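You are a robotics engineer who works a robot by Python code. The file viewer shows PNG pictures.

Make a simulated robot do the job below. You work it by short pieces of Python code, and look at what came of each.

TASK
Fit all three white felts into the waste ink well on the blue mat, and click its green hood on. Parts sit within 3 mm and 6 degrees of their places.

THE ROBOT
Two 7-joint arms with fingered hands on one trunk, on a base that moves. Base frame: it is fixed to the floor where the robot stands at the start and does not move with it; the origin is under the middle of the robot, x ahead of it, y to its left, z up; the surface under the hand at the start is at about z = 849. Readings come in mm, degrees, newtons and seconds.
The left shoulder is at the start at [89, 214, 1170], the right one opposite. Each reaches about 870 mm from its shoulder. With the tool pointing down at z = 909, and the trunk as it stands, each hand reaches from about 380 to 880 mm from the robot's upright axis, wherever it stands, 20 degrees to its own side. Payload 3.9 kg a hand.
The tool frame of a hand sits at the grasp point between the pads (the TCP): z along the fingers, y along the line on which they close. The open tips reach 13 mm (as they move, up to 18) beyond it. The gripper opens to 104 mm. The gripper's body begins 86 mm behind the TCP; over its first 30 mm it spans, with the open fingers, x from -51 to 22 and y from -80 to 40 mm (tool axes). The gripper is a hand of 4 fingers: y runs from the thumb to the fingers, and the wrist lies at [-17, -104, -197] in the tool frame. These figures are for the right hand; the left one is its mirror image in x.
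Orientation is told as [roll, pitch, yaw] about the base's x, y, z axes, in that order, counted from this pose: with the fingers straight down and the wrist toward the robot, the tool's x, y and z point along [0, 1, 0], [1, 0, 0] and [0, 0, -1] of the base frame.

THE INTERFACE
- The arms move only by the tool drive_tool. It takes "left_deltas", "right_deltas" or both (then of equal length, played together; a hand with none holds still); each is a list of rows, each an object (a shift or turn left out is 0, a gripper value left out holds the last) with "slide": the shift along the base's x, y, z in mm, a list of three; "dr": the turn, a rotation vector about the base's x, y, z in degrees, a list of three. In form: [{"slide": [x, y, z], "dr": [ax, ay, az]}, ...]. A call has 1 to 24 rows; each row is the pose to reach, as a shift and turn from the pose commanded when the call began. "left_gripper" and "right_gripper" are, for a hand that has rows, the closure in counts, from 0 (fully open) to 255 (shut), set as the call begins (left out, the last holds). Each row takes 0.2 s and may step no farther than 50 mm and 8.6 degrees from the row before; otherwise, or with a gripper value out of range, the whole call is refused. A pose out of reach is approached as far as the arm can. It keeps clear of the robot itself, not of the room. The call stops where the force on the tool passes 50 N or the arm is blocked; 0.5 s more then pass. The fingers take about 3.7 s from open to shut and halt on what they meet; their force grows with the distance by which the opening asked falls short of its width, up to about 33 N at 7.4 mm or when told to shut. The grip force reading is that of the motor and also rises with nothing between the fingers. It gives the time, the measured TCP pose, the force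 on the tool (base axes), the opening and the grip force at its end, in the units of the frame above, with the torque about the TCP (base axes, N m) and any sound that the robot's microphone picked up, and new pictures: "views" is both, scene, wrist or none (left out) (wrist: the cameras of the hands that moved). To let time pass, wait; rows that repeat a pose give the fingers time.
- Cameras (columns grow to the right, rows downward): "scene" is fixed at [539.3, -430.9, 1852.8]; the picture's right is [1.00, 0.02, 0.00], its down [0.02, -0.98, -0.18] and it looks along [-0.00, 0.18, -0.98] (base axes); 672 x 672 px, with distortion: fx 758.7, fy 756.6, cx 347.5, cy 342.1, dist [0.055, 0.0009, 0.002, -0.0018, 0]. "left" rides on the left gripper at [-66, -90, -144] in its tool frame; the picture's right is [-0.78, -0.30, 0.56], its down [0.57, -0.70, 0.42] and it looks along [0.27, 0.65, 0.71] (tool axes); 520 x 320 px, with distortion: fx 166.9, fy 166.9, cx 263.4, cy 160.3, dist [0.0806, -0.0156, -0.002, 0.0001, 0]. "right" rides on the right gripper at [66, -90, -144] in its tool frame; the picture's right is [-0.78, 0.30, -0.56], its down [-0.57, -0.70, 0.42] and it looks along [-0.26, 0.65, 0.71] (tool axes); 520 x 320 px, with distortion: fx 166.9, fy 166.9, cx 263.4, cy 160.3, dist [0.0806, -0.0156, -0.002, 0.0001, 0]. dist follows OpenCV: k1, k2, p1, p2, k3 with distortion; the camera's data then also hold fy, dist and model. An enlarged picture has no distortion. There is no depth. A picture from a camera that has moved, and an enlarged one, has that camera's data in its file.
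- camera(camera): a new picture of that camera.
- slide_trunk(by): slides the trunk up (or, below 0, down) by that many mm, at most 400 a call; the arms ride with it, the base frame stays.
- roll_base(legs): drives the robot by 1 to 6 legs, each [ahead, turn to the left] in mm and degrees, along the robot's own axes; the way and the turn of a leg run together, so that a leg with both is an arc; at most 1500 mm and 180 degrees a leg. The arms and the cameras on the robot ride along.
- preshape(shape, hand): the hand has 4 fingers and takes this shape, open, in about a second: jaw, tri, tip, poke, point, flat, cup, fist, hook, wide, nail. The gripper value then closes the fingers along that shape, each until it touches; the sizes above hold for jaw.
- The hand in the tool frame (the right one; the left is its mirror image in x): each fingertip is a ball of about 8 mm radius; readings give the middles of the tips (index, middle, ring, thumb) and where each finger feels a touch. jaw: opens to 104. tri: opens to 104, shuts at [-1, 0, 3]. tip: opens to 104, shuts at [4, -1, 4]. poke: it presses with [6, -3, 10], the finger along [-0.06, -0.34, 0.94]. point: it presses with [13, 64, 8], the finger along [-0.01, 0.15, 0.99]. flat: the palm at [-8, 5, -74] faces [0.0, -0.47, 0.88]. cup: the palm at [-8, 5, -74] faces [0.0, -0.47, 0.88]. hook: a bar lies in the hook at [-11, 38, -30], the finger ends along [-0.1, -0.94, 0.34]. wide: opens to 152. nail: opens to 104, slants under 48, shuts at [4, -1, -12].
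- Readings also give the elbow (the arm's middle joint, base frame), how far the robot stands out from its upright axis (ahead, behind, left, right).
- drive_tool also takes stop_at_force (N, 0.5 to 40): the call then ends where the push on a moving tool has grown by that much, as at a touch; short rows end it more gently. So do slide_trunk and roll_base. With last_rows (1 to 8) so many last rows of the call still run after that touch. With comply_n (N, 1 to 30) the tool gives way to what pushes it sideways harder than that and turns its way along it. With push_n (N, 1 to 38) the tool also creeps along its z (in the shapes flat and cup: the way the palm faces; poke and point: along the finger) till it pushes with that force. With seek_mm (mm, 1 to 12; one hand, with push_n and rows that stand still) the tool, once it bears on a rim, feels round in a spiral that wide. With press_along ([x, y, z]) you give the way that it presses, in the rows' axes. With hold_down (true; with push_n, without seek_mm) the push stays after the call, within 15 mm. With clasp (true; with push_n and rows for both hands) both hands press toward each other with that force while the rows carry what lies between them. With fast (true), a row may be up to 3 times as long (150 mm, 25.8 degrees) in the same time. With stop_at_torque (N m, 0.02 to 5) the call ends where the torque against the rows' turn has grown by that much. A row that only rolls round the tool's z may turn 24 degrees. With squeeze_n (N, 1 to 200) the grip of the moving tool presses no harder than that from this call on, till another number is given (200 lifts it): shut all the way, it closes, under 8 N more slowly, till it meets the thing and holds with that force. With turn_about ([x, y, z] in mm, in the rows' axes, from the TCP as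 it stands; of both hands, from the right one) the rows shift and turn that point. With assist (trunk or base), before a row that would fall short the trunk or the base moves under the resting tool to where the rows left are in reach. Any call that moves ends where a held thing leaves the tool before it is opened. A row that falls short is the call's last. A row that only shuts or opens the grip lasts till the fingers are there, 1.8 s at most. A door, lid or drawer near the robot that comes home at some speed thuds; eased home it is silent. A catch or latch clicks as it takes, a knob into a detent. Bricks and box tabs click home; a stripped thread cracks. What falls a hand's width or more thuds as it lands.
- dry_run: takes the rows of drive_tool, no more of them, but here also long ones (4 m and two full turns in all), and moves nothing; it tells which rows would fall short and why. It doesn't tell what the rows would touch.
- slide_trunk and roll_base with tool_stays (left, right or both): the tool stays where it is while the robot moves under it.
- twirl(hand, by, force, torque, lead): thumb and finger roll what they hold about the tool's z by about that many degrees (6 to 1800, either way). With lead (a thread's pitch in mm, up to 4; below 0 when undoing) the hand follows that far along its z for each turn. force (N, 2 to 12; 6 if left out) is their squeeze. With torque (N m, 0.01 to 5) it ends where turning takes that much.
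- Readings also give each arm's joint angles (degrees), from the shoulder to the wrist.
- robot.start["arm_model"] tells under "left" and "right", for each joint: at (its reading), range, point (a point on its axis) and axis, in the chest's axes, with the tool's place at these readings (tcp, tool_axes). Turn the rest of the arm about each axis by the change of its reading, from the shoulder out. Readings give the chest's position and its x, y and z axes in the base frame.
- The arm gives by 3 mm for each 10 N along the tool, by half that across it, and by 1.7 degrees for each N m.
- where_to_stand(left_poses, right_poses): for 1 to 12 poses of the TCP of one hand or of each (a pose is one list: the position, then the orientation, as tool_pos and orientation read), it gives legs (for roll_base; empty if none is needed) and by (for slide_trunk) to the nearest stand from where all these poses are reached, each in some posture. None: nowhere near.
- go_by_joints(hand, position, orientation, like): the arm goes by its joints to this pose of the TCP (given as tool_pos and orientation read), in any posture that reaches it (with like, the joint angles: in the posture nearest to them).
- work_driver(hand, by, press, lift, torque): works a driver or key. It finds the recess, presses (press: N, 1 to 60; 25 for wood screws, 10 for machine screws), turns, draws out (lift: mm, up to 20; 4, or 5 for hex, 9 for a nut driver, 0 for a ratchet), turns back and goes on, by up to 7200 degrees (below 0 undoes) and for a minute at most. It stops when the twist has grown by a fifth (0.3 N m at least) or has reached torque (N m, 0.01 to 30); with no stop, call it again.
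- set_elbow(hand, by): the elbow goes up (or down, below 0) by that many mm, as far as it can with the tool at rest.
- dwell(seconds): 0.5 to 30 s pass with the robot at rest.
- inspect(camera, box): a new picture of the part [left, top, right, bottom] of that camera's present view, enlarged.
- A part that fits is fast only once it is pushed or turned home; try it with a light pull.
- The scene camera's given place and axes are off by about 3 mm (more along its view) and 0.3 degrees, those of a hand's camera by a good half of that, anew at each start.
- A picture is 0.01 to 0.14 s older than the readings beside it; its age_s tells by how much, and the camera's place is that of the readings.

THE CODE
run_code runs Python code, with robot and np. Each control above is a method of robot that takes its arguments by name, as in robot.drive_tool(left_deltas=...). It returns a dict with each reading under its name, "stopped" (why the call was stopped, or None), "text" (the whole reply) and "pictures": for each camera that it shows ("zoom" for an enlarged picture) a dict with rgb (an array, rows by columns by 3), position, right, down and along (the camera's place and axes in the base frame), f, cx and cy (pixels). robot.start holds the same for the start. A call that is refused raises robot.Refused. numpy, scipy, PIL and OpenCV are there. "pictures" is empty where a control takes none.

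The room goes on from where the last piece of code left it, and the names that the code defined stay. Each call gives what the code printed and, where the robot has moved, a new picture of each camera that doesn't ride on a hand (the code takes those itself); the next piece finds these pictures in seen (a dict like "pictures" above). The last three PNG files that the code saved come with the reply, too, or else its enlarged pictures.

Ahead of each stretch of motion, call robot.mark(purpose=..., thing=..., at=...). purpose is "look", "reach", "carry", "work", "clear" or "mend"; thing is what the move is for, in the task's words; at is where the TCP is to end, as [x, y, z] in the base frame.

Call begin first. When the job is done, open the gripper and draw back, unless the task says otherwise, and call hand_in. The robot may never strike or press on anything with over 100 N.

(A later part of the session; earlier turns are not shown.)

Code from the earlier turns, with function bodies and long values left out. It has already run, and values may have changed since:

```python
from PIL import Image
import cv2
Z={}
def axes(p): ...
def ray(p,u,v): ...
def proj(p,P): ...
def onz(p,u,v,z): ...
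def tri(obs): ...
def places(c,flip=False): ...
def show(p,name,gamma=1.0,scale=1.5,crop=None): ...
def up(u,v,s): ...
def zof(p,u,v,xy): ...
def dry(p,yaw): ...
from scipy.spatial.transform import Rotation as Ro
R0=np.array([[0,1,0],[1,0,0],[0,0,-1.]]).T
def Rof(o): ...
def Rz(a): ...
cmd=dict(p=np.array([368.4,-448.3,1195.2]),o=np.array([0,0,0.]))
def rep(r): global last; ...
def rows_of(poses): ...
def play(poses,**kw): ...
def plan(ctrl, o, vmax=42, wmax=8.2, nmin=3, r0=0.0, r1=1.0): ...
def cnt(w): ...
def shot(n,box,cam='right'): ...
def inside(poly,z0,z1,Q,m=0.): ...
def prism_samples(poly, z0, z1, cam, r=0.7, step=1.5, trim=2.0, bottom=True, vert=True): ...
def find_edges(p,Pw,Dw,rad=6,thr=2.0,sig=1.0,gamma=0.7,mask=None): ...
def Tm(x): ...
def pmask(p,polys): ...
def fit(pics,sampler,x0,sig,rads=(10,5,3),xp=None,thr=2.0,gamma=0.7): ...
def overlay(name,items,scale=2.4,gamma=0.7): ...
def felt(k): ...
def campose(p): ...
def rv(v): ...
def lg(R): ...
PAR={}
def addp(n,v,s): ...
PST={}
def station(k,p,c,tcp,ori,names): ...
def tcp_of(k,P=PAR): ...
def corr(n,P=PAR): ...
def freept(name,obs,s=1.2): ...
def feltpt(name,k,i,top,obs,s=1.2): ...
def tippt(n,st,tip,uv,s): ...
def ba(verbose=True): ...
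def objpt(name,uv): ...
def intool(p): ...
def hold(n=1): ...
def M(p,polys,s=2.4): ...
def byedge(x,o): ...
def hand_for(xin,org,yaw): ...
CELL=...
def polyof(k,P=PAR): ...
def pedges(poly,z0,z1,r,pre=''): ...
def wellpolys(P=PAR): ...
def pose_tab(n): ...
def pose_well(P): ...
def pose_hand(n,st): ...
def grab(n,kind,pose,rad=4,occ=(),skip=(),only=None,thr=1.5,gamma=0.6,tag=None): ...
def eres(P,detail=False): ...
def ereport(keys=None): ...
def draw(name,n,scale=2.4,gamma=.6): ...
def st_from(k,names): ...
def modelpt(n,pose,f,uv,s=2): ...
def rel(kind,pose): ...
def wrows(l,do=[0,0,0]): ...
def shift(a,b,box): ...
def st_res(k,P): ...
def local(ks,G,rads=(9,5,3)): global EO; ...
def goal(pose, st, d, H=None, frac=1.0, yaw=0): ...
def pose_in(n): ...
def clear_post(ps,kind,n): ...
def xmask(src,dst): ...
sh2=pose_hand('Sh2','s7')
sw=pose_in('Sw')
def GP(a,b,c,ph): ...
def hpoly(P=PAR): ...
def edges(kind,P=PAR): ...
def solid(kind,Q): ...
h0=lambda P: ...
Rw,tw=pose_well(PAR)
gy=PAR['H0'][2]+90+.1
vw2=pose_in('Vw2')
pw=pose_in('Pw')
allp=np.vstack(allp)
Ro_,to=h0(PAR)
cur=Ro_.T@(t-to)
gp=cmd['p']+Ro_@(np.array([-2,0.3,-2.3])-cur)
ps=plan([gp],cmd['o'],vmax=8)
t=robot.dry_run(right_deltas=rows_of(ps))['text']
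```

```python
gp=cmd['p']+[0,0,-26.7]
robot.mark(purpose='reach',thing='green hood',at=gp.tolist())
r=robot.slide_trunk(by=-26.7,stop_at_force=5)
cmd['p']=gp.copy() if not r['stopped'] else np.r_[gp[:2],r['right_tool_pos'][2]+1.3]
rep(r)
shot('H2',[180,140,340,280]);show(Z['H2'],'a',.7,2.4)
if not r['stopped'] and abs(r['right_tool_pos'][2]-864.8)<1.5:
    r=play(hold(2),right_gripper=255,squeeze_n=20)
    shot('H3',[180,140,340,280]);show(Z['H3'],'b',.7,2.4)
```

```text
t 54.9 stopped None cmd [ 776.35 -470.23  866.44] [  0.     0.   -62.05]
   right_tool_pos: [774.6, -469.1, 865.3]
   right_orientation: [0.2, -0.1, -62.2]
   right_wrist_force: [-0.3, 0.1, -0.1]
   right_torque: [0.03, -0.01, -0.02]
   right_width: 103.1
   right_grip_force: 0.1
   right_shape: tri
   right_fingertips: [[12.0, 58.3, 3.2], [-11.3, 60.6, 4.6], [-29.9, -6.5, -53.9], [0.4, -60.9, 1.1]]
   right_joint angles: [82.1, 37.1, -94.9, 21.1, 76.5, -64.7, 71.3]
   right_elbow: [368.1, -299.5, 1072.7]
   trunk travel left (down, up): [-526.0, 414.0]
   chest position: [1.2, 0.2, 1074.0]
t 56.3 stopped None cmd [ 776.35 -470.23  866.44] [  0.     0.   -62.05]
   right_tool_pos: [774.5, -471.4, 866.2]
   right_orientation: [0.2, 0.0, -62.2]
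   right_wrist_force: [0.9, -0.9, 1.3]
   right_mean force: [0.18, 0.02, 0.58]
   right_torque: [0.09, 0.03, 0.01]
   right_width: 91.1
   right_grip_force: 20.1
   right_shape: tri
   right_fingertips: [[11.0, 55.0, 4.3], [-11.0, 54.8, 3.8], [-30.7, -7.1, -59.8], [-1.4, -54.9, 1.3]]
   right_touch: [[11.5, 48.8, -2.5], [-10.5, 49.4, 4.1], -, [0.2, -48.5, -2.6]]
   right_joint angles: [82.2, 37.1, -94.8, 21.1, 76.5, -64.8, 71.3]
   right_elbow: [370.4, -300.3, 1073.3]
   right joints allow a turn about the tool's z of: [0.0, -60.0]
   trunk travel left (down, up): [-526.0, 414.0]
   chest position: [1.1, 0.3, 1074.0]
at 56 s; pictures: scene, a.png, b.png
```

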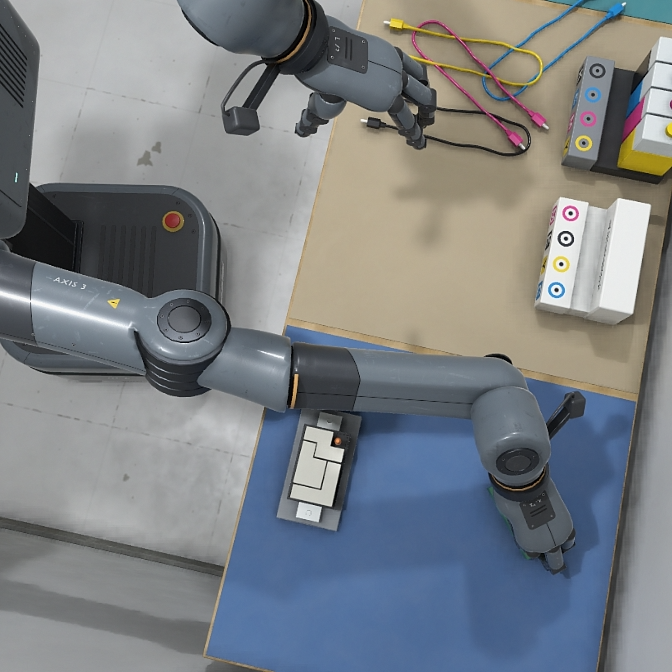

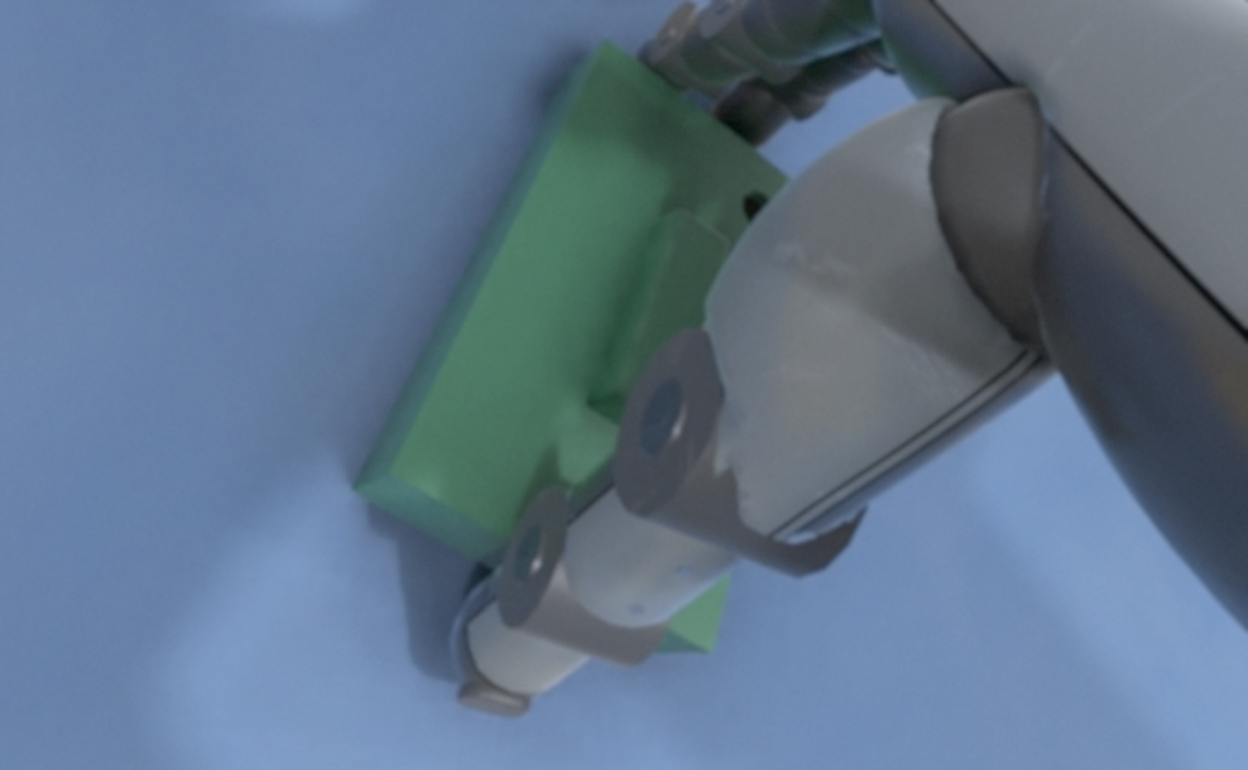

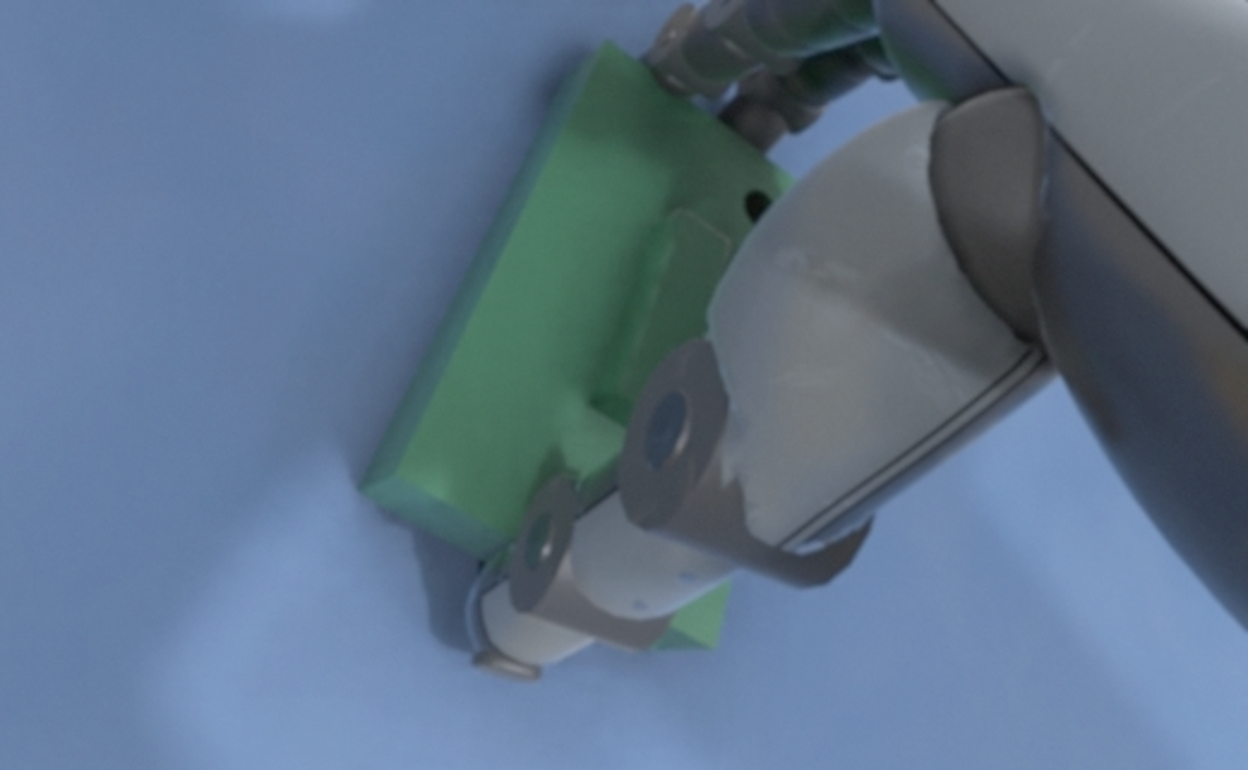

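```python
st_from('s15',['H3'])
M(Z['H3'],[[(455,600),(485,555),(535,465),(600,465),(660,340),(700,310),(730,220),(790,160),(870,110),(1248,0),(1248,590),(740,590),(680,630),(645,665),(440,770)],[(635,0),(635,65),(690,110),(770,165),(900,90),(900,0)]])
addp('Hh',[0,-1,2.3,0,0,-90],[3,3,1,3,3,3]);hh=pose_hand('Hh','s15')
local(['s15','Hh'],[('H3','H',hh,dict(thr=.7))],rads=(8,4,3));draw('a','H3')
hp,ho=goal(hh,'s15',(0.28,0.08,18.5),H=PAR['hd'][2]);hp+=PAR['s15'][:3]-[-0.3,-0.5,-1.1];print(hp,ho)
p0=cmd['p'].copy()
ps=plan([p0+[-3,0,90],(p0+hp)/2+[0,20,75],hp+[0,0,50],hp+[0,0,45],hp],ho,vmax=30,wmax=8.4,r0=0.03,r1=0.88)
Ri,ti=Tm(PAR['Hh'])
for p,o in ps:
    Rh=Rof(o)@R0.T;q=(Rh@Ri).T@(PAR['post_top']-(p+Rh@ti));print(p,o,'post in hood',q)
print(robot.dry_run(right_deltas=rows_of(ps))['text'])
print(robot.dry_run(right_deltas=rows_of(ps[1:]+[(hp-[0,0,24],ho)]))['text'])
```

```text
s15 [-1.52 -0.43 -0.41  0.09 -0.13 -0.12] +- [0.43 0.43 0.43 0.09 0.09 0.1 ]
Hh [  0.51  -1.69   1.87   0.05   0.36 -89.15] +- [0.14 0.19 0.45 0.38 0.51 0.15]
('H3', 'H') 16 rms 1.54 [('v3', 4.3), ('v3', 3.5)]
[ 504.46 -418.97  914.36] [-0.53  0.02 77.75]
[ 776.28 -470.22  867.99] [ -0.     0.   -61.89] post in hood [ 174.48 -191.78   39.  ]
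[ 775.88 -470.14  872.62] [ -0.01   0.   -59.08] post in hood [ 164.65 -199.91   34.28]
[ 774.53 -469.77  880.24] [ -0.03   0.   -52.81] post in hood [ 141.09 -215.79   26.47]
[ 771.13 -468.79  890.47] [ -0.07   0.   -44.69] post in hood [ 107.65 -230.71   15.99]
[ 764.3  -466.8   902.44] [ -0.1    0.   -36.56] post in hood [  71.7  -237.17    3.79]
[ 753.   -463.61  914.75] [ -0.13   0.01 -28.44] post in hood [  35.15 -233.68   -8.72]
[ 737.01 -459.33  926.16] [ -0.16   0.01 -20.31] post in hood [   0.57 -220.05  -20.29]
[ 718.3  -454.61  935.35] [ -0.19   0.01 -12.18] post in hood [ -29.52 -198.89  -29.6 ]
[ 698.64 -449.96  942.35] [-0.22  0.01 -4.06] post in hood [ -53.74 -173.07  -36.66]
[ 678.43 -445.49  947.71] [-0.25  0.01  4.07] post in hood [ -71.42 -144.22  -42.05]
[ 657.88 -441.23  951.79] [-0.28  0.01 12.19] post in hood [ -82.26 -113.84  -46.13]
[ 637.09 -437.21  954.82] [-0.31  0.01 20.32] post in hood [-86.24 -83.38 -49.15]
[ 616.15 -433.45  956.93] [-0.34  0.02 28.45] post in hood [-83.6  -54.16 -51.22]
[ 595.08 -429.96  958.14] [-0.37  0.02 36.57] post in hood [-74.81 -27.43 -52.4 ]
[ 573.94 -426.77  958.37] [-0.4   0.02 44.7 ] post in hood [-60.58  -4.3  -52.61]
[ 552.78 -423.89  957.32] [-0.43  0.02 52.83] post in hood [-41.8   14.28 -51.57]
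[ 533.01 -421.54  954.38] [-0.46  0.02 60.95] post in hood [-20.8   27.06 -48.65]
[ 517.12 -419.95  948.61] [-0.49  0.02 69.06] post in hood [ -1.26  33.43 -42.91]
[ 507.59 -419.17  938.75] [-0.52  0.02 75.08] post in hood [ 11.74  34.75 -33.09]
[ 504.9 -419.   928.3] [-0.53  0.02 77.65] post in hood [ 16.    34.48 -22.65]
[ 504.5  -418.98  920.56] [-0.53  0.02 77.75] post in hood [ 16.48  34.51 -14.91]
[ 504.47 -418.97  915.91] [-0.53  0.02 77.75] post in hood [ 16.53  34.52 -10.27]
[ 504.46 -418.97  914.36] [-0.53  0.02 77.75] post in hood [16.53 34.52 -8.72]
every row is in reach
right fingertips at the last pose, as now bent (base frame): [[503.0, -363.0, 909.0], [525.0, -368.0, 909.0], [530.0, -432.0, 973.0], [492.0, -473.0, 911.0]]
every row is in reach
right fingertips at the last pose, as now bent (base frame): [[503.0, -363.0, 885.0], [525.0, -368.0, 885.0], [530.0, -432.0, 949.0], [492.0, -473.0, 887.0]]
at 56 s; pictures: scene, a.png
```

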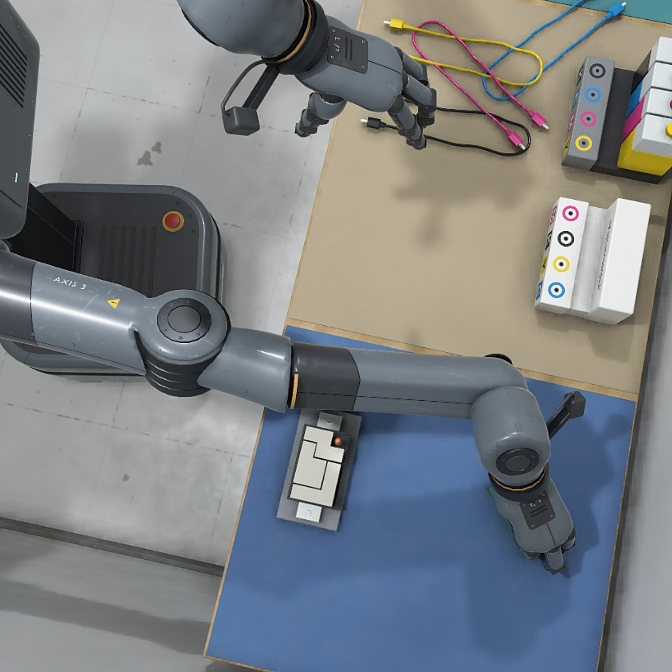

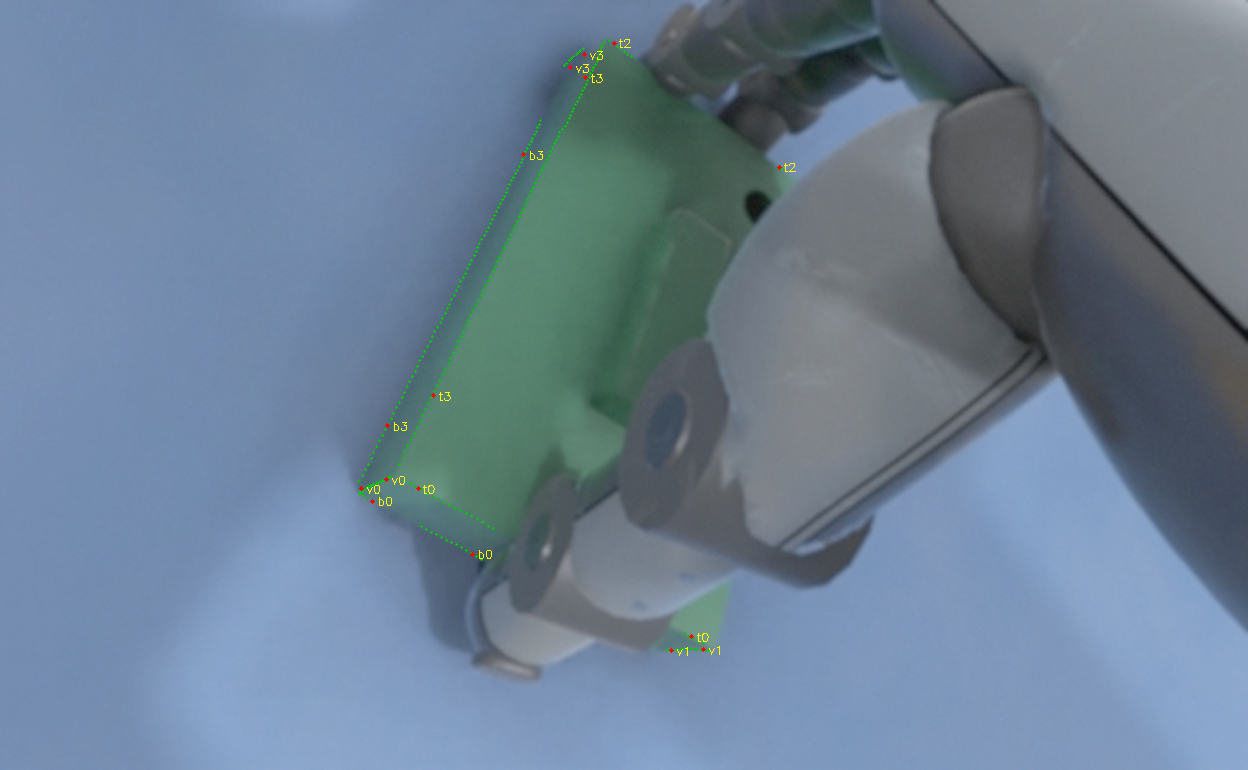

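```python
robot.mark(purpose='carry',thing='green hood',at=(hp-[0,0,18.5]).tolist())
r=play(ps)
show(shot('H4',[180,140,340,280]),'a',.6,2.4);show(shot('H4a',[205,143,292,197]),'b',.6,2.4);show(shot('H4b',[175,205,295,279]),'c',.6,2.4)
```

```text
t 61.1 stopped None cmd [ 504.46 -418.97  914.36] [-0.53  0.02 77.75]
   right_tool_pos: [503.1, -418.7, 913.2]
   right_orientation: [-0.6, -0.1, 77.6]
   right_wrist_force: [-0.3, -0.4, -1.0]
   right_torque: [0.02, 0.0, 0.0]
   right_width: 91.1
   right_grip_force: 20.1
   right_shape: tri
   right_fingertips: [[11.0, 55.0, 4.3], [-11.1, 53.2, 4.2], [-30.6, -5.1, -64.5], [0.2, -54.7, 2.8]]
   right_touch: [[12.2, 49.5, -2.5], [-10.5, 49.2, 4.3], -, [1.2, -49.6, -1.4]]
   right_joint angles: [61.9, 100.4, -61.9, 92.7, 139.3, -75.4, -74.8]
   right_elbow: [147.9, -496.3, 1150.5]
   right joints allow a turn about the tool's z of: [210.0, -120.0]
   trunk travel left (down, up): [-526.0, 414.0]
   chest position: [-0.1, -0.6, 1072.7]
at 61 s; pictures: scene, a.png, b.png, c.png
```

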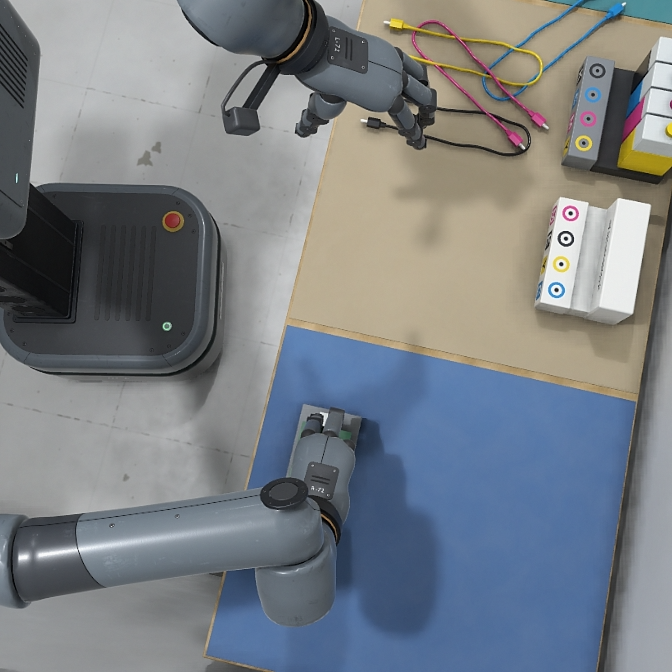

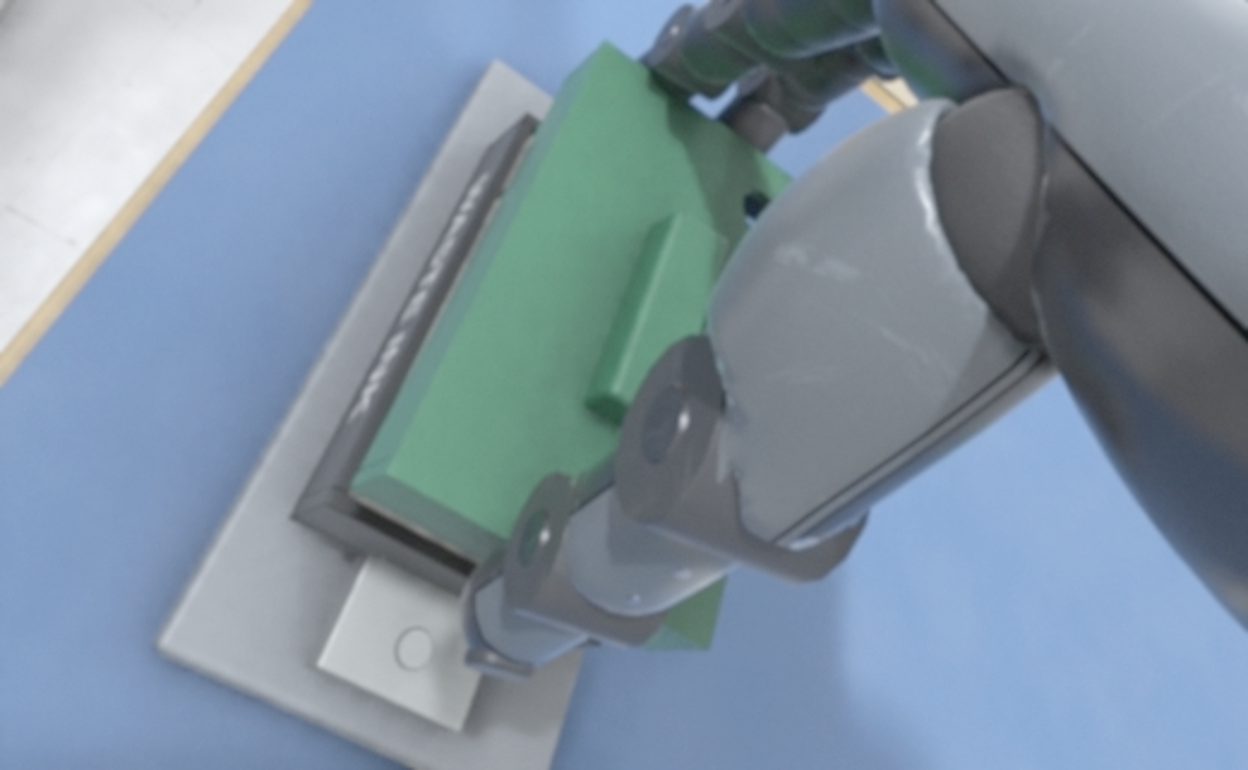

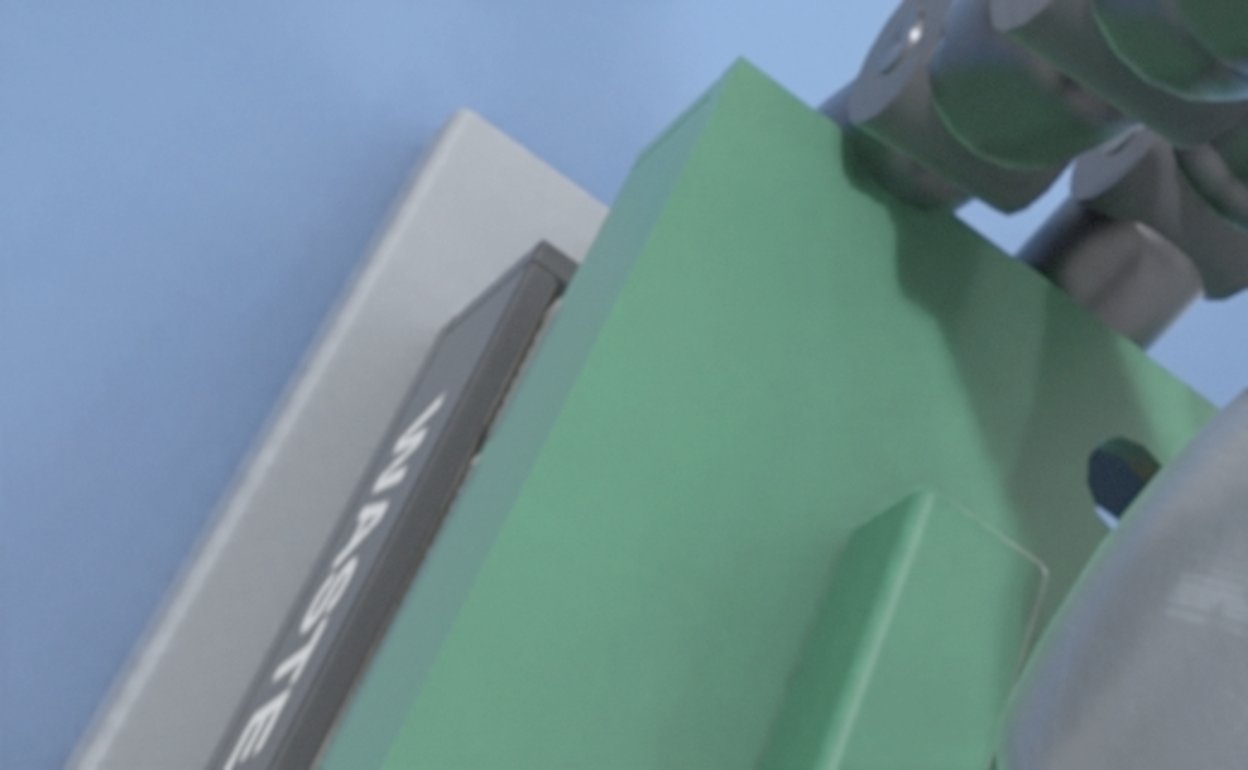

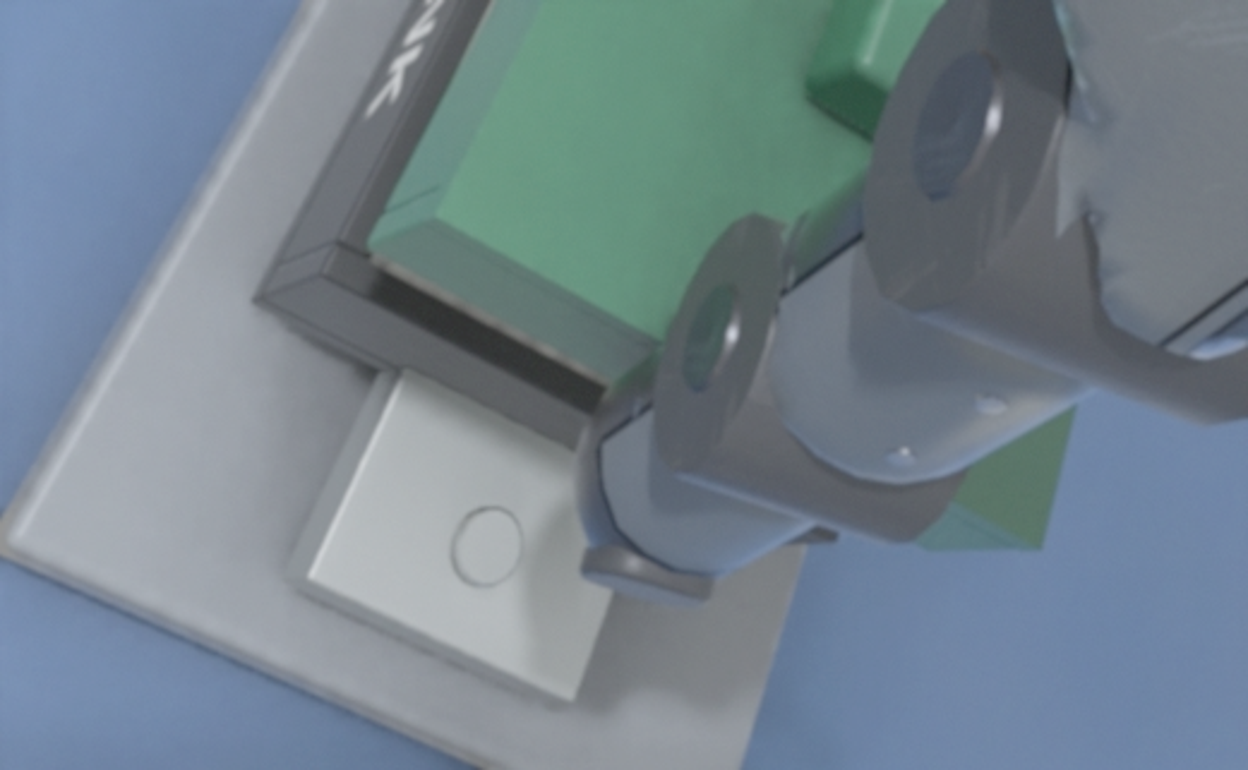

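```python
shot('H4s',[292,405,362,475],'scene');PST['H4s']='scene'
_e2,_s2=edges,solid
def bpoly(k,P=PAR): a,b,c,d=P[k][:4];return np.array([(a,c),(b,c),(b,d),(a,d)])
def edges(kind,P=PAR): return pedges(bpoly(kind,P),P[kind][4],P[kind][5],P[kind][6]) if kind in('B','T') else _e2(kind,P)
def solid(kind,Q): return inside(bpoly(kind),PAR[kind][4],PAR[kind][5],Q) if kind in('B','T') else _s2(kind,Q)
q=corr('well')
Xb=np.array([Rw.T@(onz(q,u,v,tw[2]-21.2)-tw) for u,v in [(103,588),(394,654),(514,105),(230,43)]]);print(Xb)
q=corr('S1s');q=corr('H1w')
Xt=np.array([Rw.T@(onz(q,*up(u,v,1.5),tw[2]-14.5)-tw) for u,v in [(296,961),(502,1005),(529,872),(326,827)]]);print(Xt)
addp('B',[Xb[[0,3],0].mean(),Xb[[1,2],0].mean(),Xb[:2,1].mean(),Xb[2:,1].mean(),-29.5,-21.2,1.2],[1,1,1,1,.3,.5,.7])
addp('T',[Xt[[0,3],0].mean(),Xt[[1,2],0].mean(),Xt[:2,1].mean(),-48.4,-21.2,-14.5,.4],[1,1,1,.1,.3,1,.3])
wo=[('W',pose_well)]
local(['B','T'],[('well','B',pose_well,dict(occ=wo,only=['t0','t1','t2','t3'])),('H1w','B',pose_well,dict(occ=wo,only=['t0','t1','t2','t3'])),('Rwell2','B',pose_well,dict(occ=wo,only=['t0','t1','t2','t3'])),('V5w','B',pose_well,dict(occ=wo,only=['t1'])),('S4','B',pose_well,dict(occ=wo+[('S',sh2)],only=['t2','b3'])),('Lwell','B',pose_well,dict(occ=wo,only=['t1'])),
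  ('wellB','T',pose_well,dict(only=['t0','t1','t3'])),('Rwell2','T',pose_well,dict(occ=wo,only=['t0','t1'])),('S4w','T',pose_well,dict(occ=wo,only=['t3']))],rads=(5,3))
st_from('s16',['H4','H4a','H4b'])
M(Z['H4'],[[(450,600),(485,548),(535,465),(600,465),(660,340),(700,310),(730,220),(790,165),(870,110),(1248,0),(1248,590),(740,585),(675,625),(645,655),(530,690),(450,680)]])
xmask('H4','H4a');xmask('H4','H4b')
addp('Hh2',PAR['Hh'],[2,2,.7,2,2,3]);hh2=pose_hand('Hh2','s16')
def GH(ns,hh):
    G=[]
    for n in ns:
        oc=[('H',hh)]
        G+=[(n,'H',hh,dict(thr=.7,skip=['b0'])),(n,'W',pose_well,dict(occ=oc,thr=.7,only=['ov0','ov3','ot2','ot0'])),(n,'B',pose_well,dict(occ=oc+wo,only=['t2','t1','b3'])),(n,'T',pose_well,dict(occ=oc+wo,only=['t0','t1','t3']))]
    return G
local(['s16','Hh2'],GH(['H4','H4a','H4b'],hh2),rads=(7,4,3,2))
def relH(pose):
    R,t=pose(PAR);Rr=Rw.T@R;tr=Rw.T@(t-tw);po=hpoly();print('angles',Ro.from_matrix(Rr).as_euler('xyz',degrees=True))
    print(np.c_[po,np.c_[po,-np.ones(4)*PAR['hd'][2]]@Rr.T+tr-np.c_[po,np.zeros(4)]])
relH(hh2);draw('a','H4a');draw('b','H4b')
q=corr('H4s');R,t=hh2(PAR);a=cv2.resize((255*(q['rgb']/255.)**.6).astype(np.uint8),None,fx=1.5,fy=1.5,interpolation=cv2.INTER_CUBIC)
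c=(proj(q,np.c_[hpoly(),np.zeros(4)]@R.T+t)+.5)*1.5-.5
for i in range(4):
    for s in np.linspace(0,1,50):cv2.circle(a,tuple(np.round(c[i]*s+c[i-1]*(1-s)).astype(int).tolist()),1,(255,0,0),-1)
Image.fromarray(a).save('c.png')
```

```text
[[-39.31 -74.92 -21.2 ]
 [ 40.34 -74.67 -21.2 ]
 [ 40.14  74.88 -21.2 ]
 [-39.51  74.45 -21.2 ]]
[[-14.95 -68.26 -14.5 ]
 [ 14.87 -67.8  -14.5 ]
 [ 14.48 -49.05 -14.5 ]
 [-15.06 -49.25 -14.5 ]]
B [-40.02  39.98 -74.91  75.01 -29.38 -22.18   0.99] +- [0.06 0.05 0.06 0.07 0.3  0.23 0.35]
T [-14.86  14.96 -68.51 -48.4  -21.2  -14.     0.2 ] +- [0.07 0.17 0.07 0.1  0.3  0.35 0.29]
('well', 'B') 8 rms 0.28 []
('H1w', 'B') 8 rms 0.75 []
('Rwell2', 'B') 8 rms 1.05 []
('V5w', 'B') 2 rms 3.37 [('t1', -2.9), ('t1', -3.8)]
('S4', 'B') 4 rms 3.51 [('b3', 4.8), ('b3', 4.9)]
('Lwell', 'B') 2 rms 0.90 []
('wellB', 'T') 6 rms 0.48 []
('Rwell2', 'T') 4 rms 0.95 []
('S4w', 'T') 2 rms 1.69 []
s16 [-1.2  -0.46 -1.31  0.15 -0.05 -0.13] +- [0.1  0.09 0.16 0.06 0.08 0.05]
Hh2 [  0.41  -1.52   1.42   0.43  -1.14 -90.07] +- [0.08 0.07 0.15 0.15 0.22 0.07]
('H4', 'H') 14 rms 1.14 [('b3', -3.2)]
('H4', 'W') 4 rms 0.42 []
('H4', 'B') 6 rms 1.83 [('b3', 2.5), ('b3', 3.7)]
('H4', 'T') 6 rms 0.89 []
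('H4a', 'H') 8 rms 1.07 []
('H4a', 'W') 2 rms 0.14 []
('H4a', 'B') 4 rms 0.35 []
('H4b', 'H') 12 rms 0.73 []
('H4b', 'W') 4 rms 0.81 []
('H4b', 'B') 4 rms 0.46 []
('H4b', 'T') 6 rms 0.56 []
angles [ 0.56 -1.69 -0.95]
[[-30.98 -49.08  -1.06   0.52  16.46]
 [ 30.98 -49.08  -1.09  -0.5   18.29]
 [ 30.98  49.08   0.5   -0.52  19.25]
 [-30.98  49.08   0.54   0.5   17.42]]
at 61 s; pictures: a.png, b.png, c.png
```

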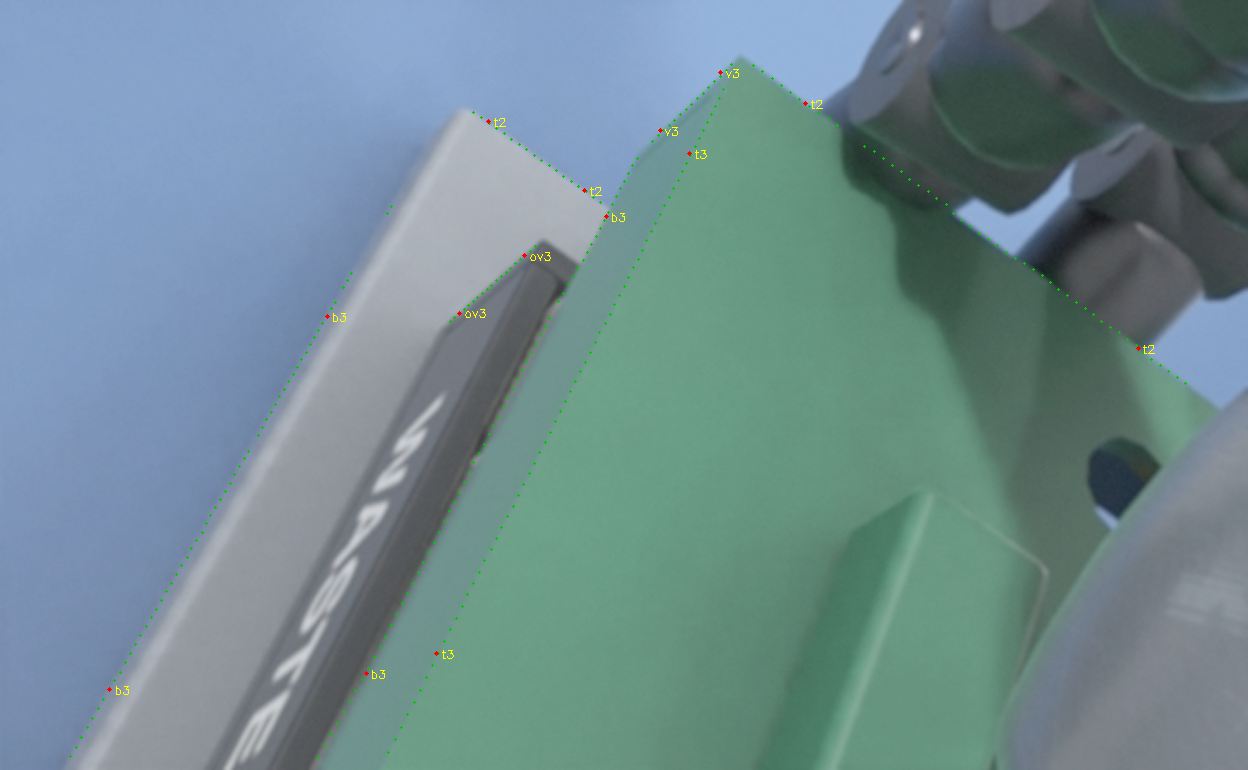

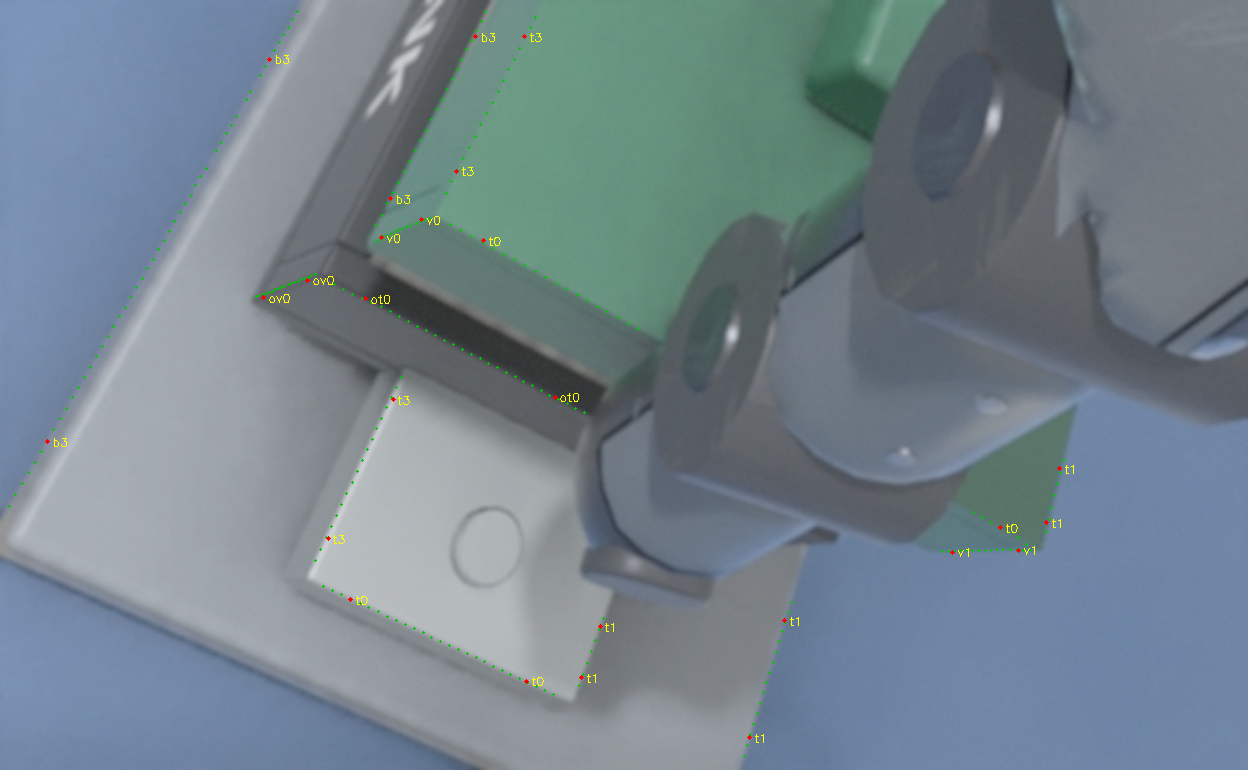

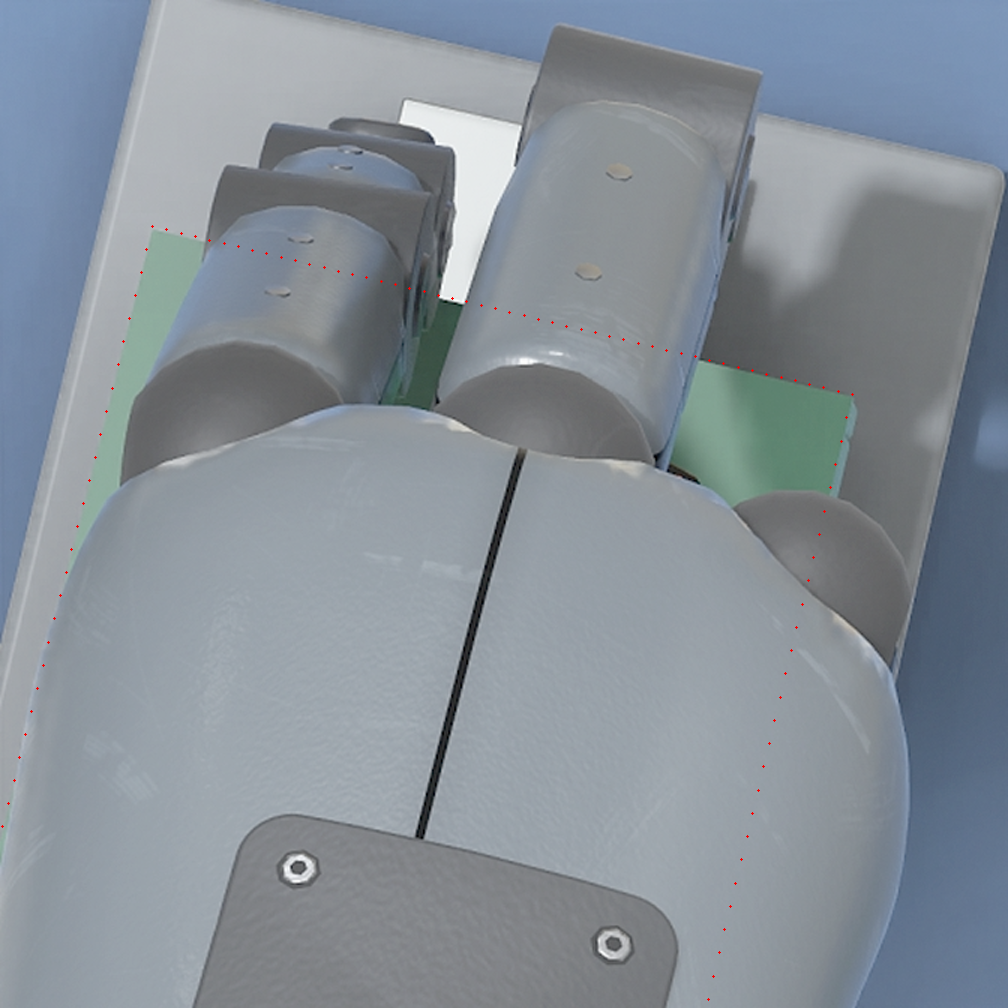

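```python
M(Z['H4s'],[[(195,0),(195,260),(135,400),(115,500),(85,540),(60,620),(0,800),(0,1008),(1008,1008),(1008,480),(700,480),(715,340),(780,0)]],1.5)
local(['s16','Hh2'],GH(['H4','H4a','H4b'],hh2)+[('H4s','H',hh2,dict(only=['t2','t3'],thr=.7))],rads=(4,3))
relH(hh2)
HH=PAR['hd'][2]
ps=[goal(hh2,'s16',(0.25,0.08,z),H=HH) for z in [17.2,16,14.8,13.6,12.4,11,9,6.5,4.5,3,1.8,0.8,0]]
robot.mark(purpose='carry',thing='green hood',at=ps[-1][0].tolist())
r=play(ps,stop_at_force=3);print(ps[-1])
if r['stopped']: cmd['p'][:2]=ps[-1][0][:2];cmd['p'][2]+=1.2;cmd['o']=ps[-1][1].copy()
show(shot('H5',[180,140,340,280]),'a',.6,2.4);show(shot('H5a',[205,143,292,197]),'b',.6,2.4);show(shot('H5b',[175,205,295,279]),'c',.6,2.4)
```

```text
s16 [-1.25 -0.57 -1.18  0.16  0.02 -0.13] +- [0.08 0.07 0.16 0.06 0.08 0.05]
Hh2 [  0.38  -1.57   1.39   0.47  -1.18 -90.11] +- [0.07 0.06 0.14 0.15 0.21 0.06]
('H4', 'H') 14 rms 1.66 [('b3', -5.3)]
('H4', 'W') 4 rms 0.39 []
('H4', 'B') 6 rms 2.13 [('b3', 4.8)]
('H4', 'T') 6 rms 1.35 []
('H4a', 'H') 8 rms 1.16 []
('H4a', 'W') 2 rms 0.29 []
('H4a', 'B') 4 rms 3.17 [('b3', 4.7), ('b3', 4.2)]
('H4b', 'H') 12 rms 0.89 []
('H4b', 'W') 4 rms 1.20 []
('H4b', 'B') 4 rms 3.25 [('b3', 4.7), ('b3', 4.5)]
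('H4b', 'T') 6 rms 0.95 []
('H4s', 'H') 4 rms 0.73 []
angles [ 0.6  -1.64 -0.97]
[[-30.98 -49.08  -1.07   0.39  16.55]
 [ 30.98 -49.08  -1.1   -0.66  18.33]
 [ 30.98  49.08   0.53  -0.68  19.36]
 [-30.98  49.08   0.57   0.37  17.58]]
t 64.5 stopped stopped in row 13 (right hand): the force on the tool changed by as much as was asked; the commanded pose now lies on the row's line, as far along as the tool got cmd [ 503.6 -419.3  897.9] [ 1.2  0.6 78.6]
   right_tool_pos: [503.6, -419.3, 897.9]
   right_orientation: [1.2, 0.6, 78.6]
   right_wrist_force: [1.1, 0.4, 1.3]
   right_torque: [0.0, -0.04, -0.01]
   right_width: 91.1
   right_grip_force: 19.6
   right_shape: tri
   right_fingertips: [[11.0, 55.0, 4.3], [-11.1, 53.2, 4.2], [-30.6, -5.1, -64.5], [0.2, -54.7, 2.8]]
   right_touch: [[12.4, 49.0, -2.2], [-11.6, 49.2, 4.9], -, [0.2, -48.9, -0.9]]
   right_joint angles: [64.6, 98.2, -66.5, 91.0, 138.7, -75.9, -75.7]
   right_elbow: [159.1, -493.6, 1146.7]
   right joints allow a turn about the tool's z of: [210.0, -120.0]
   trunk travel left (down, up): [-526.0, 414.0]
   chest position: [-0.9, -0.0, 1073.9]
   stopped in row 13 (right hand): the force on the tool changed by as much as was asked; the commanded pose now lies on the row's line, as far along as the tool got
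(array([ 505.49, -418.82,  896.46]), array([ 1.12,  0.62, 78.72]))
at 65 s; pictures: scene, a.png, b.png, c.png
```

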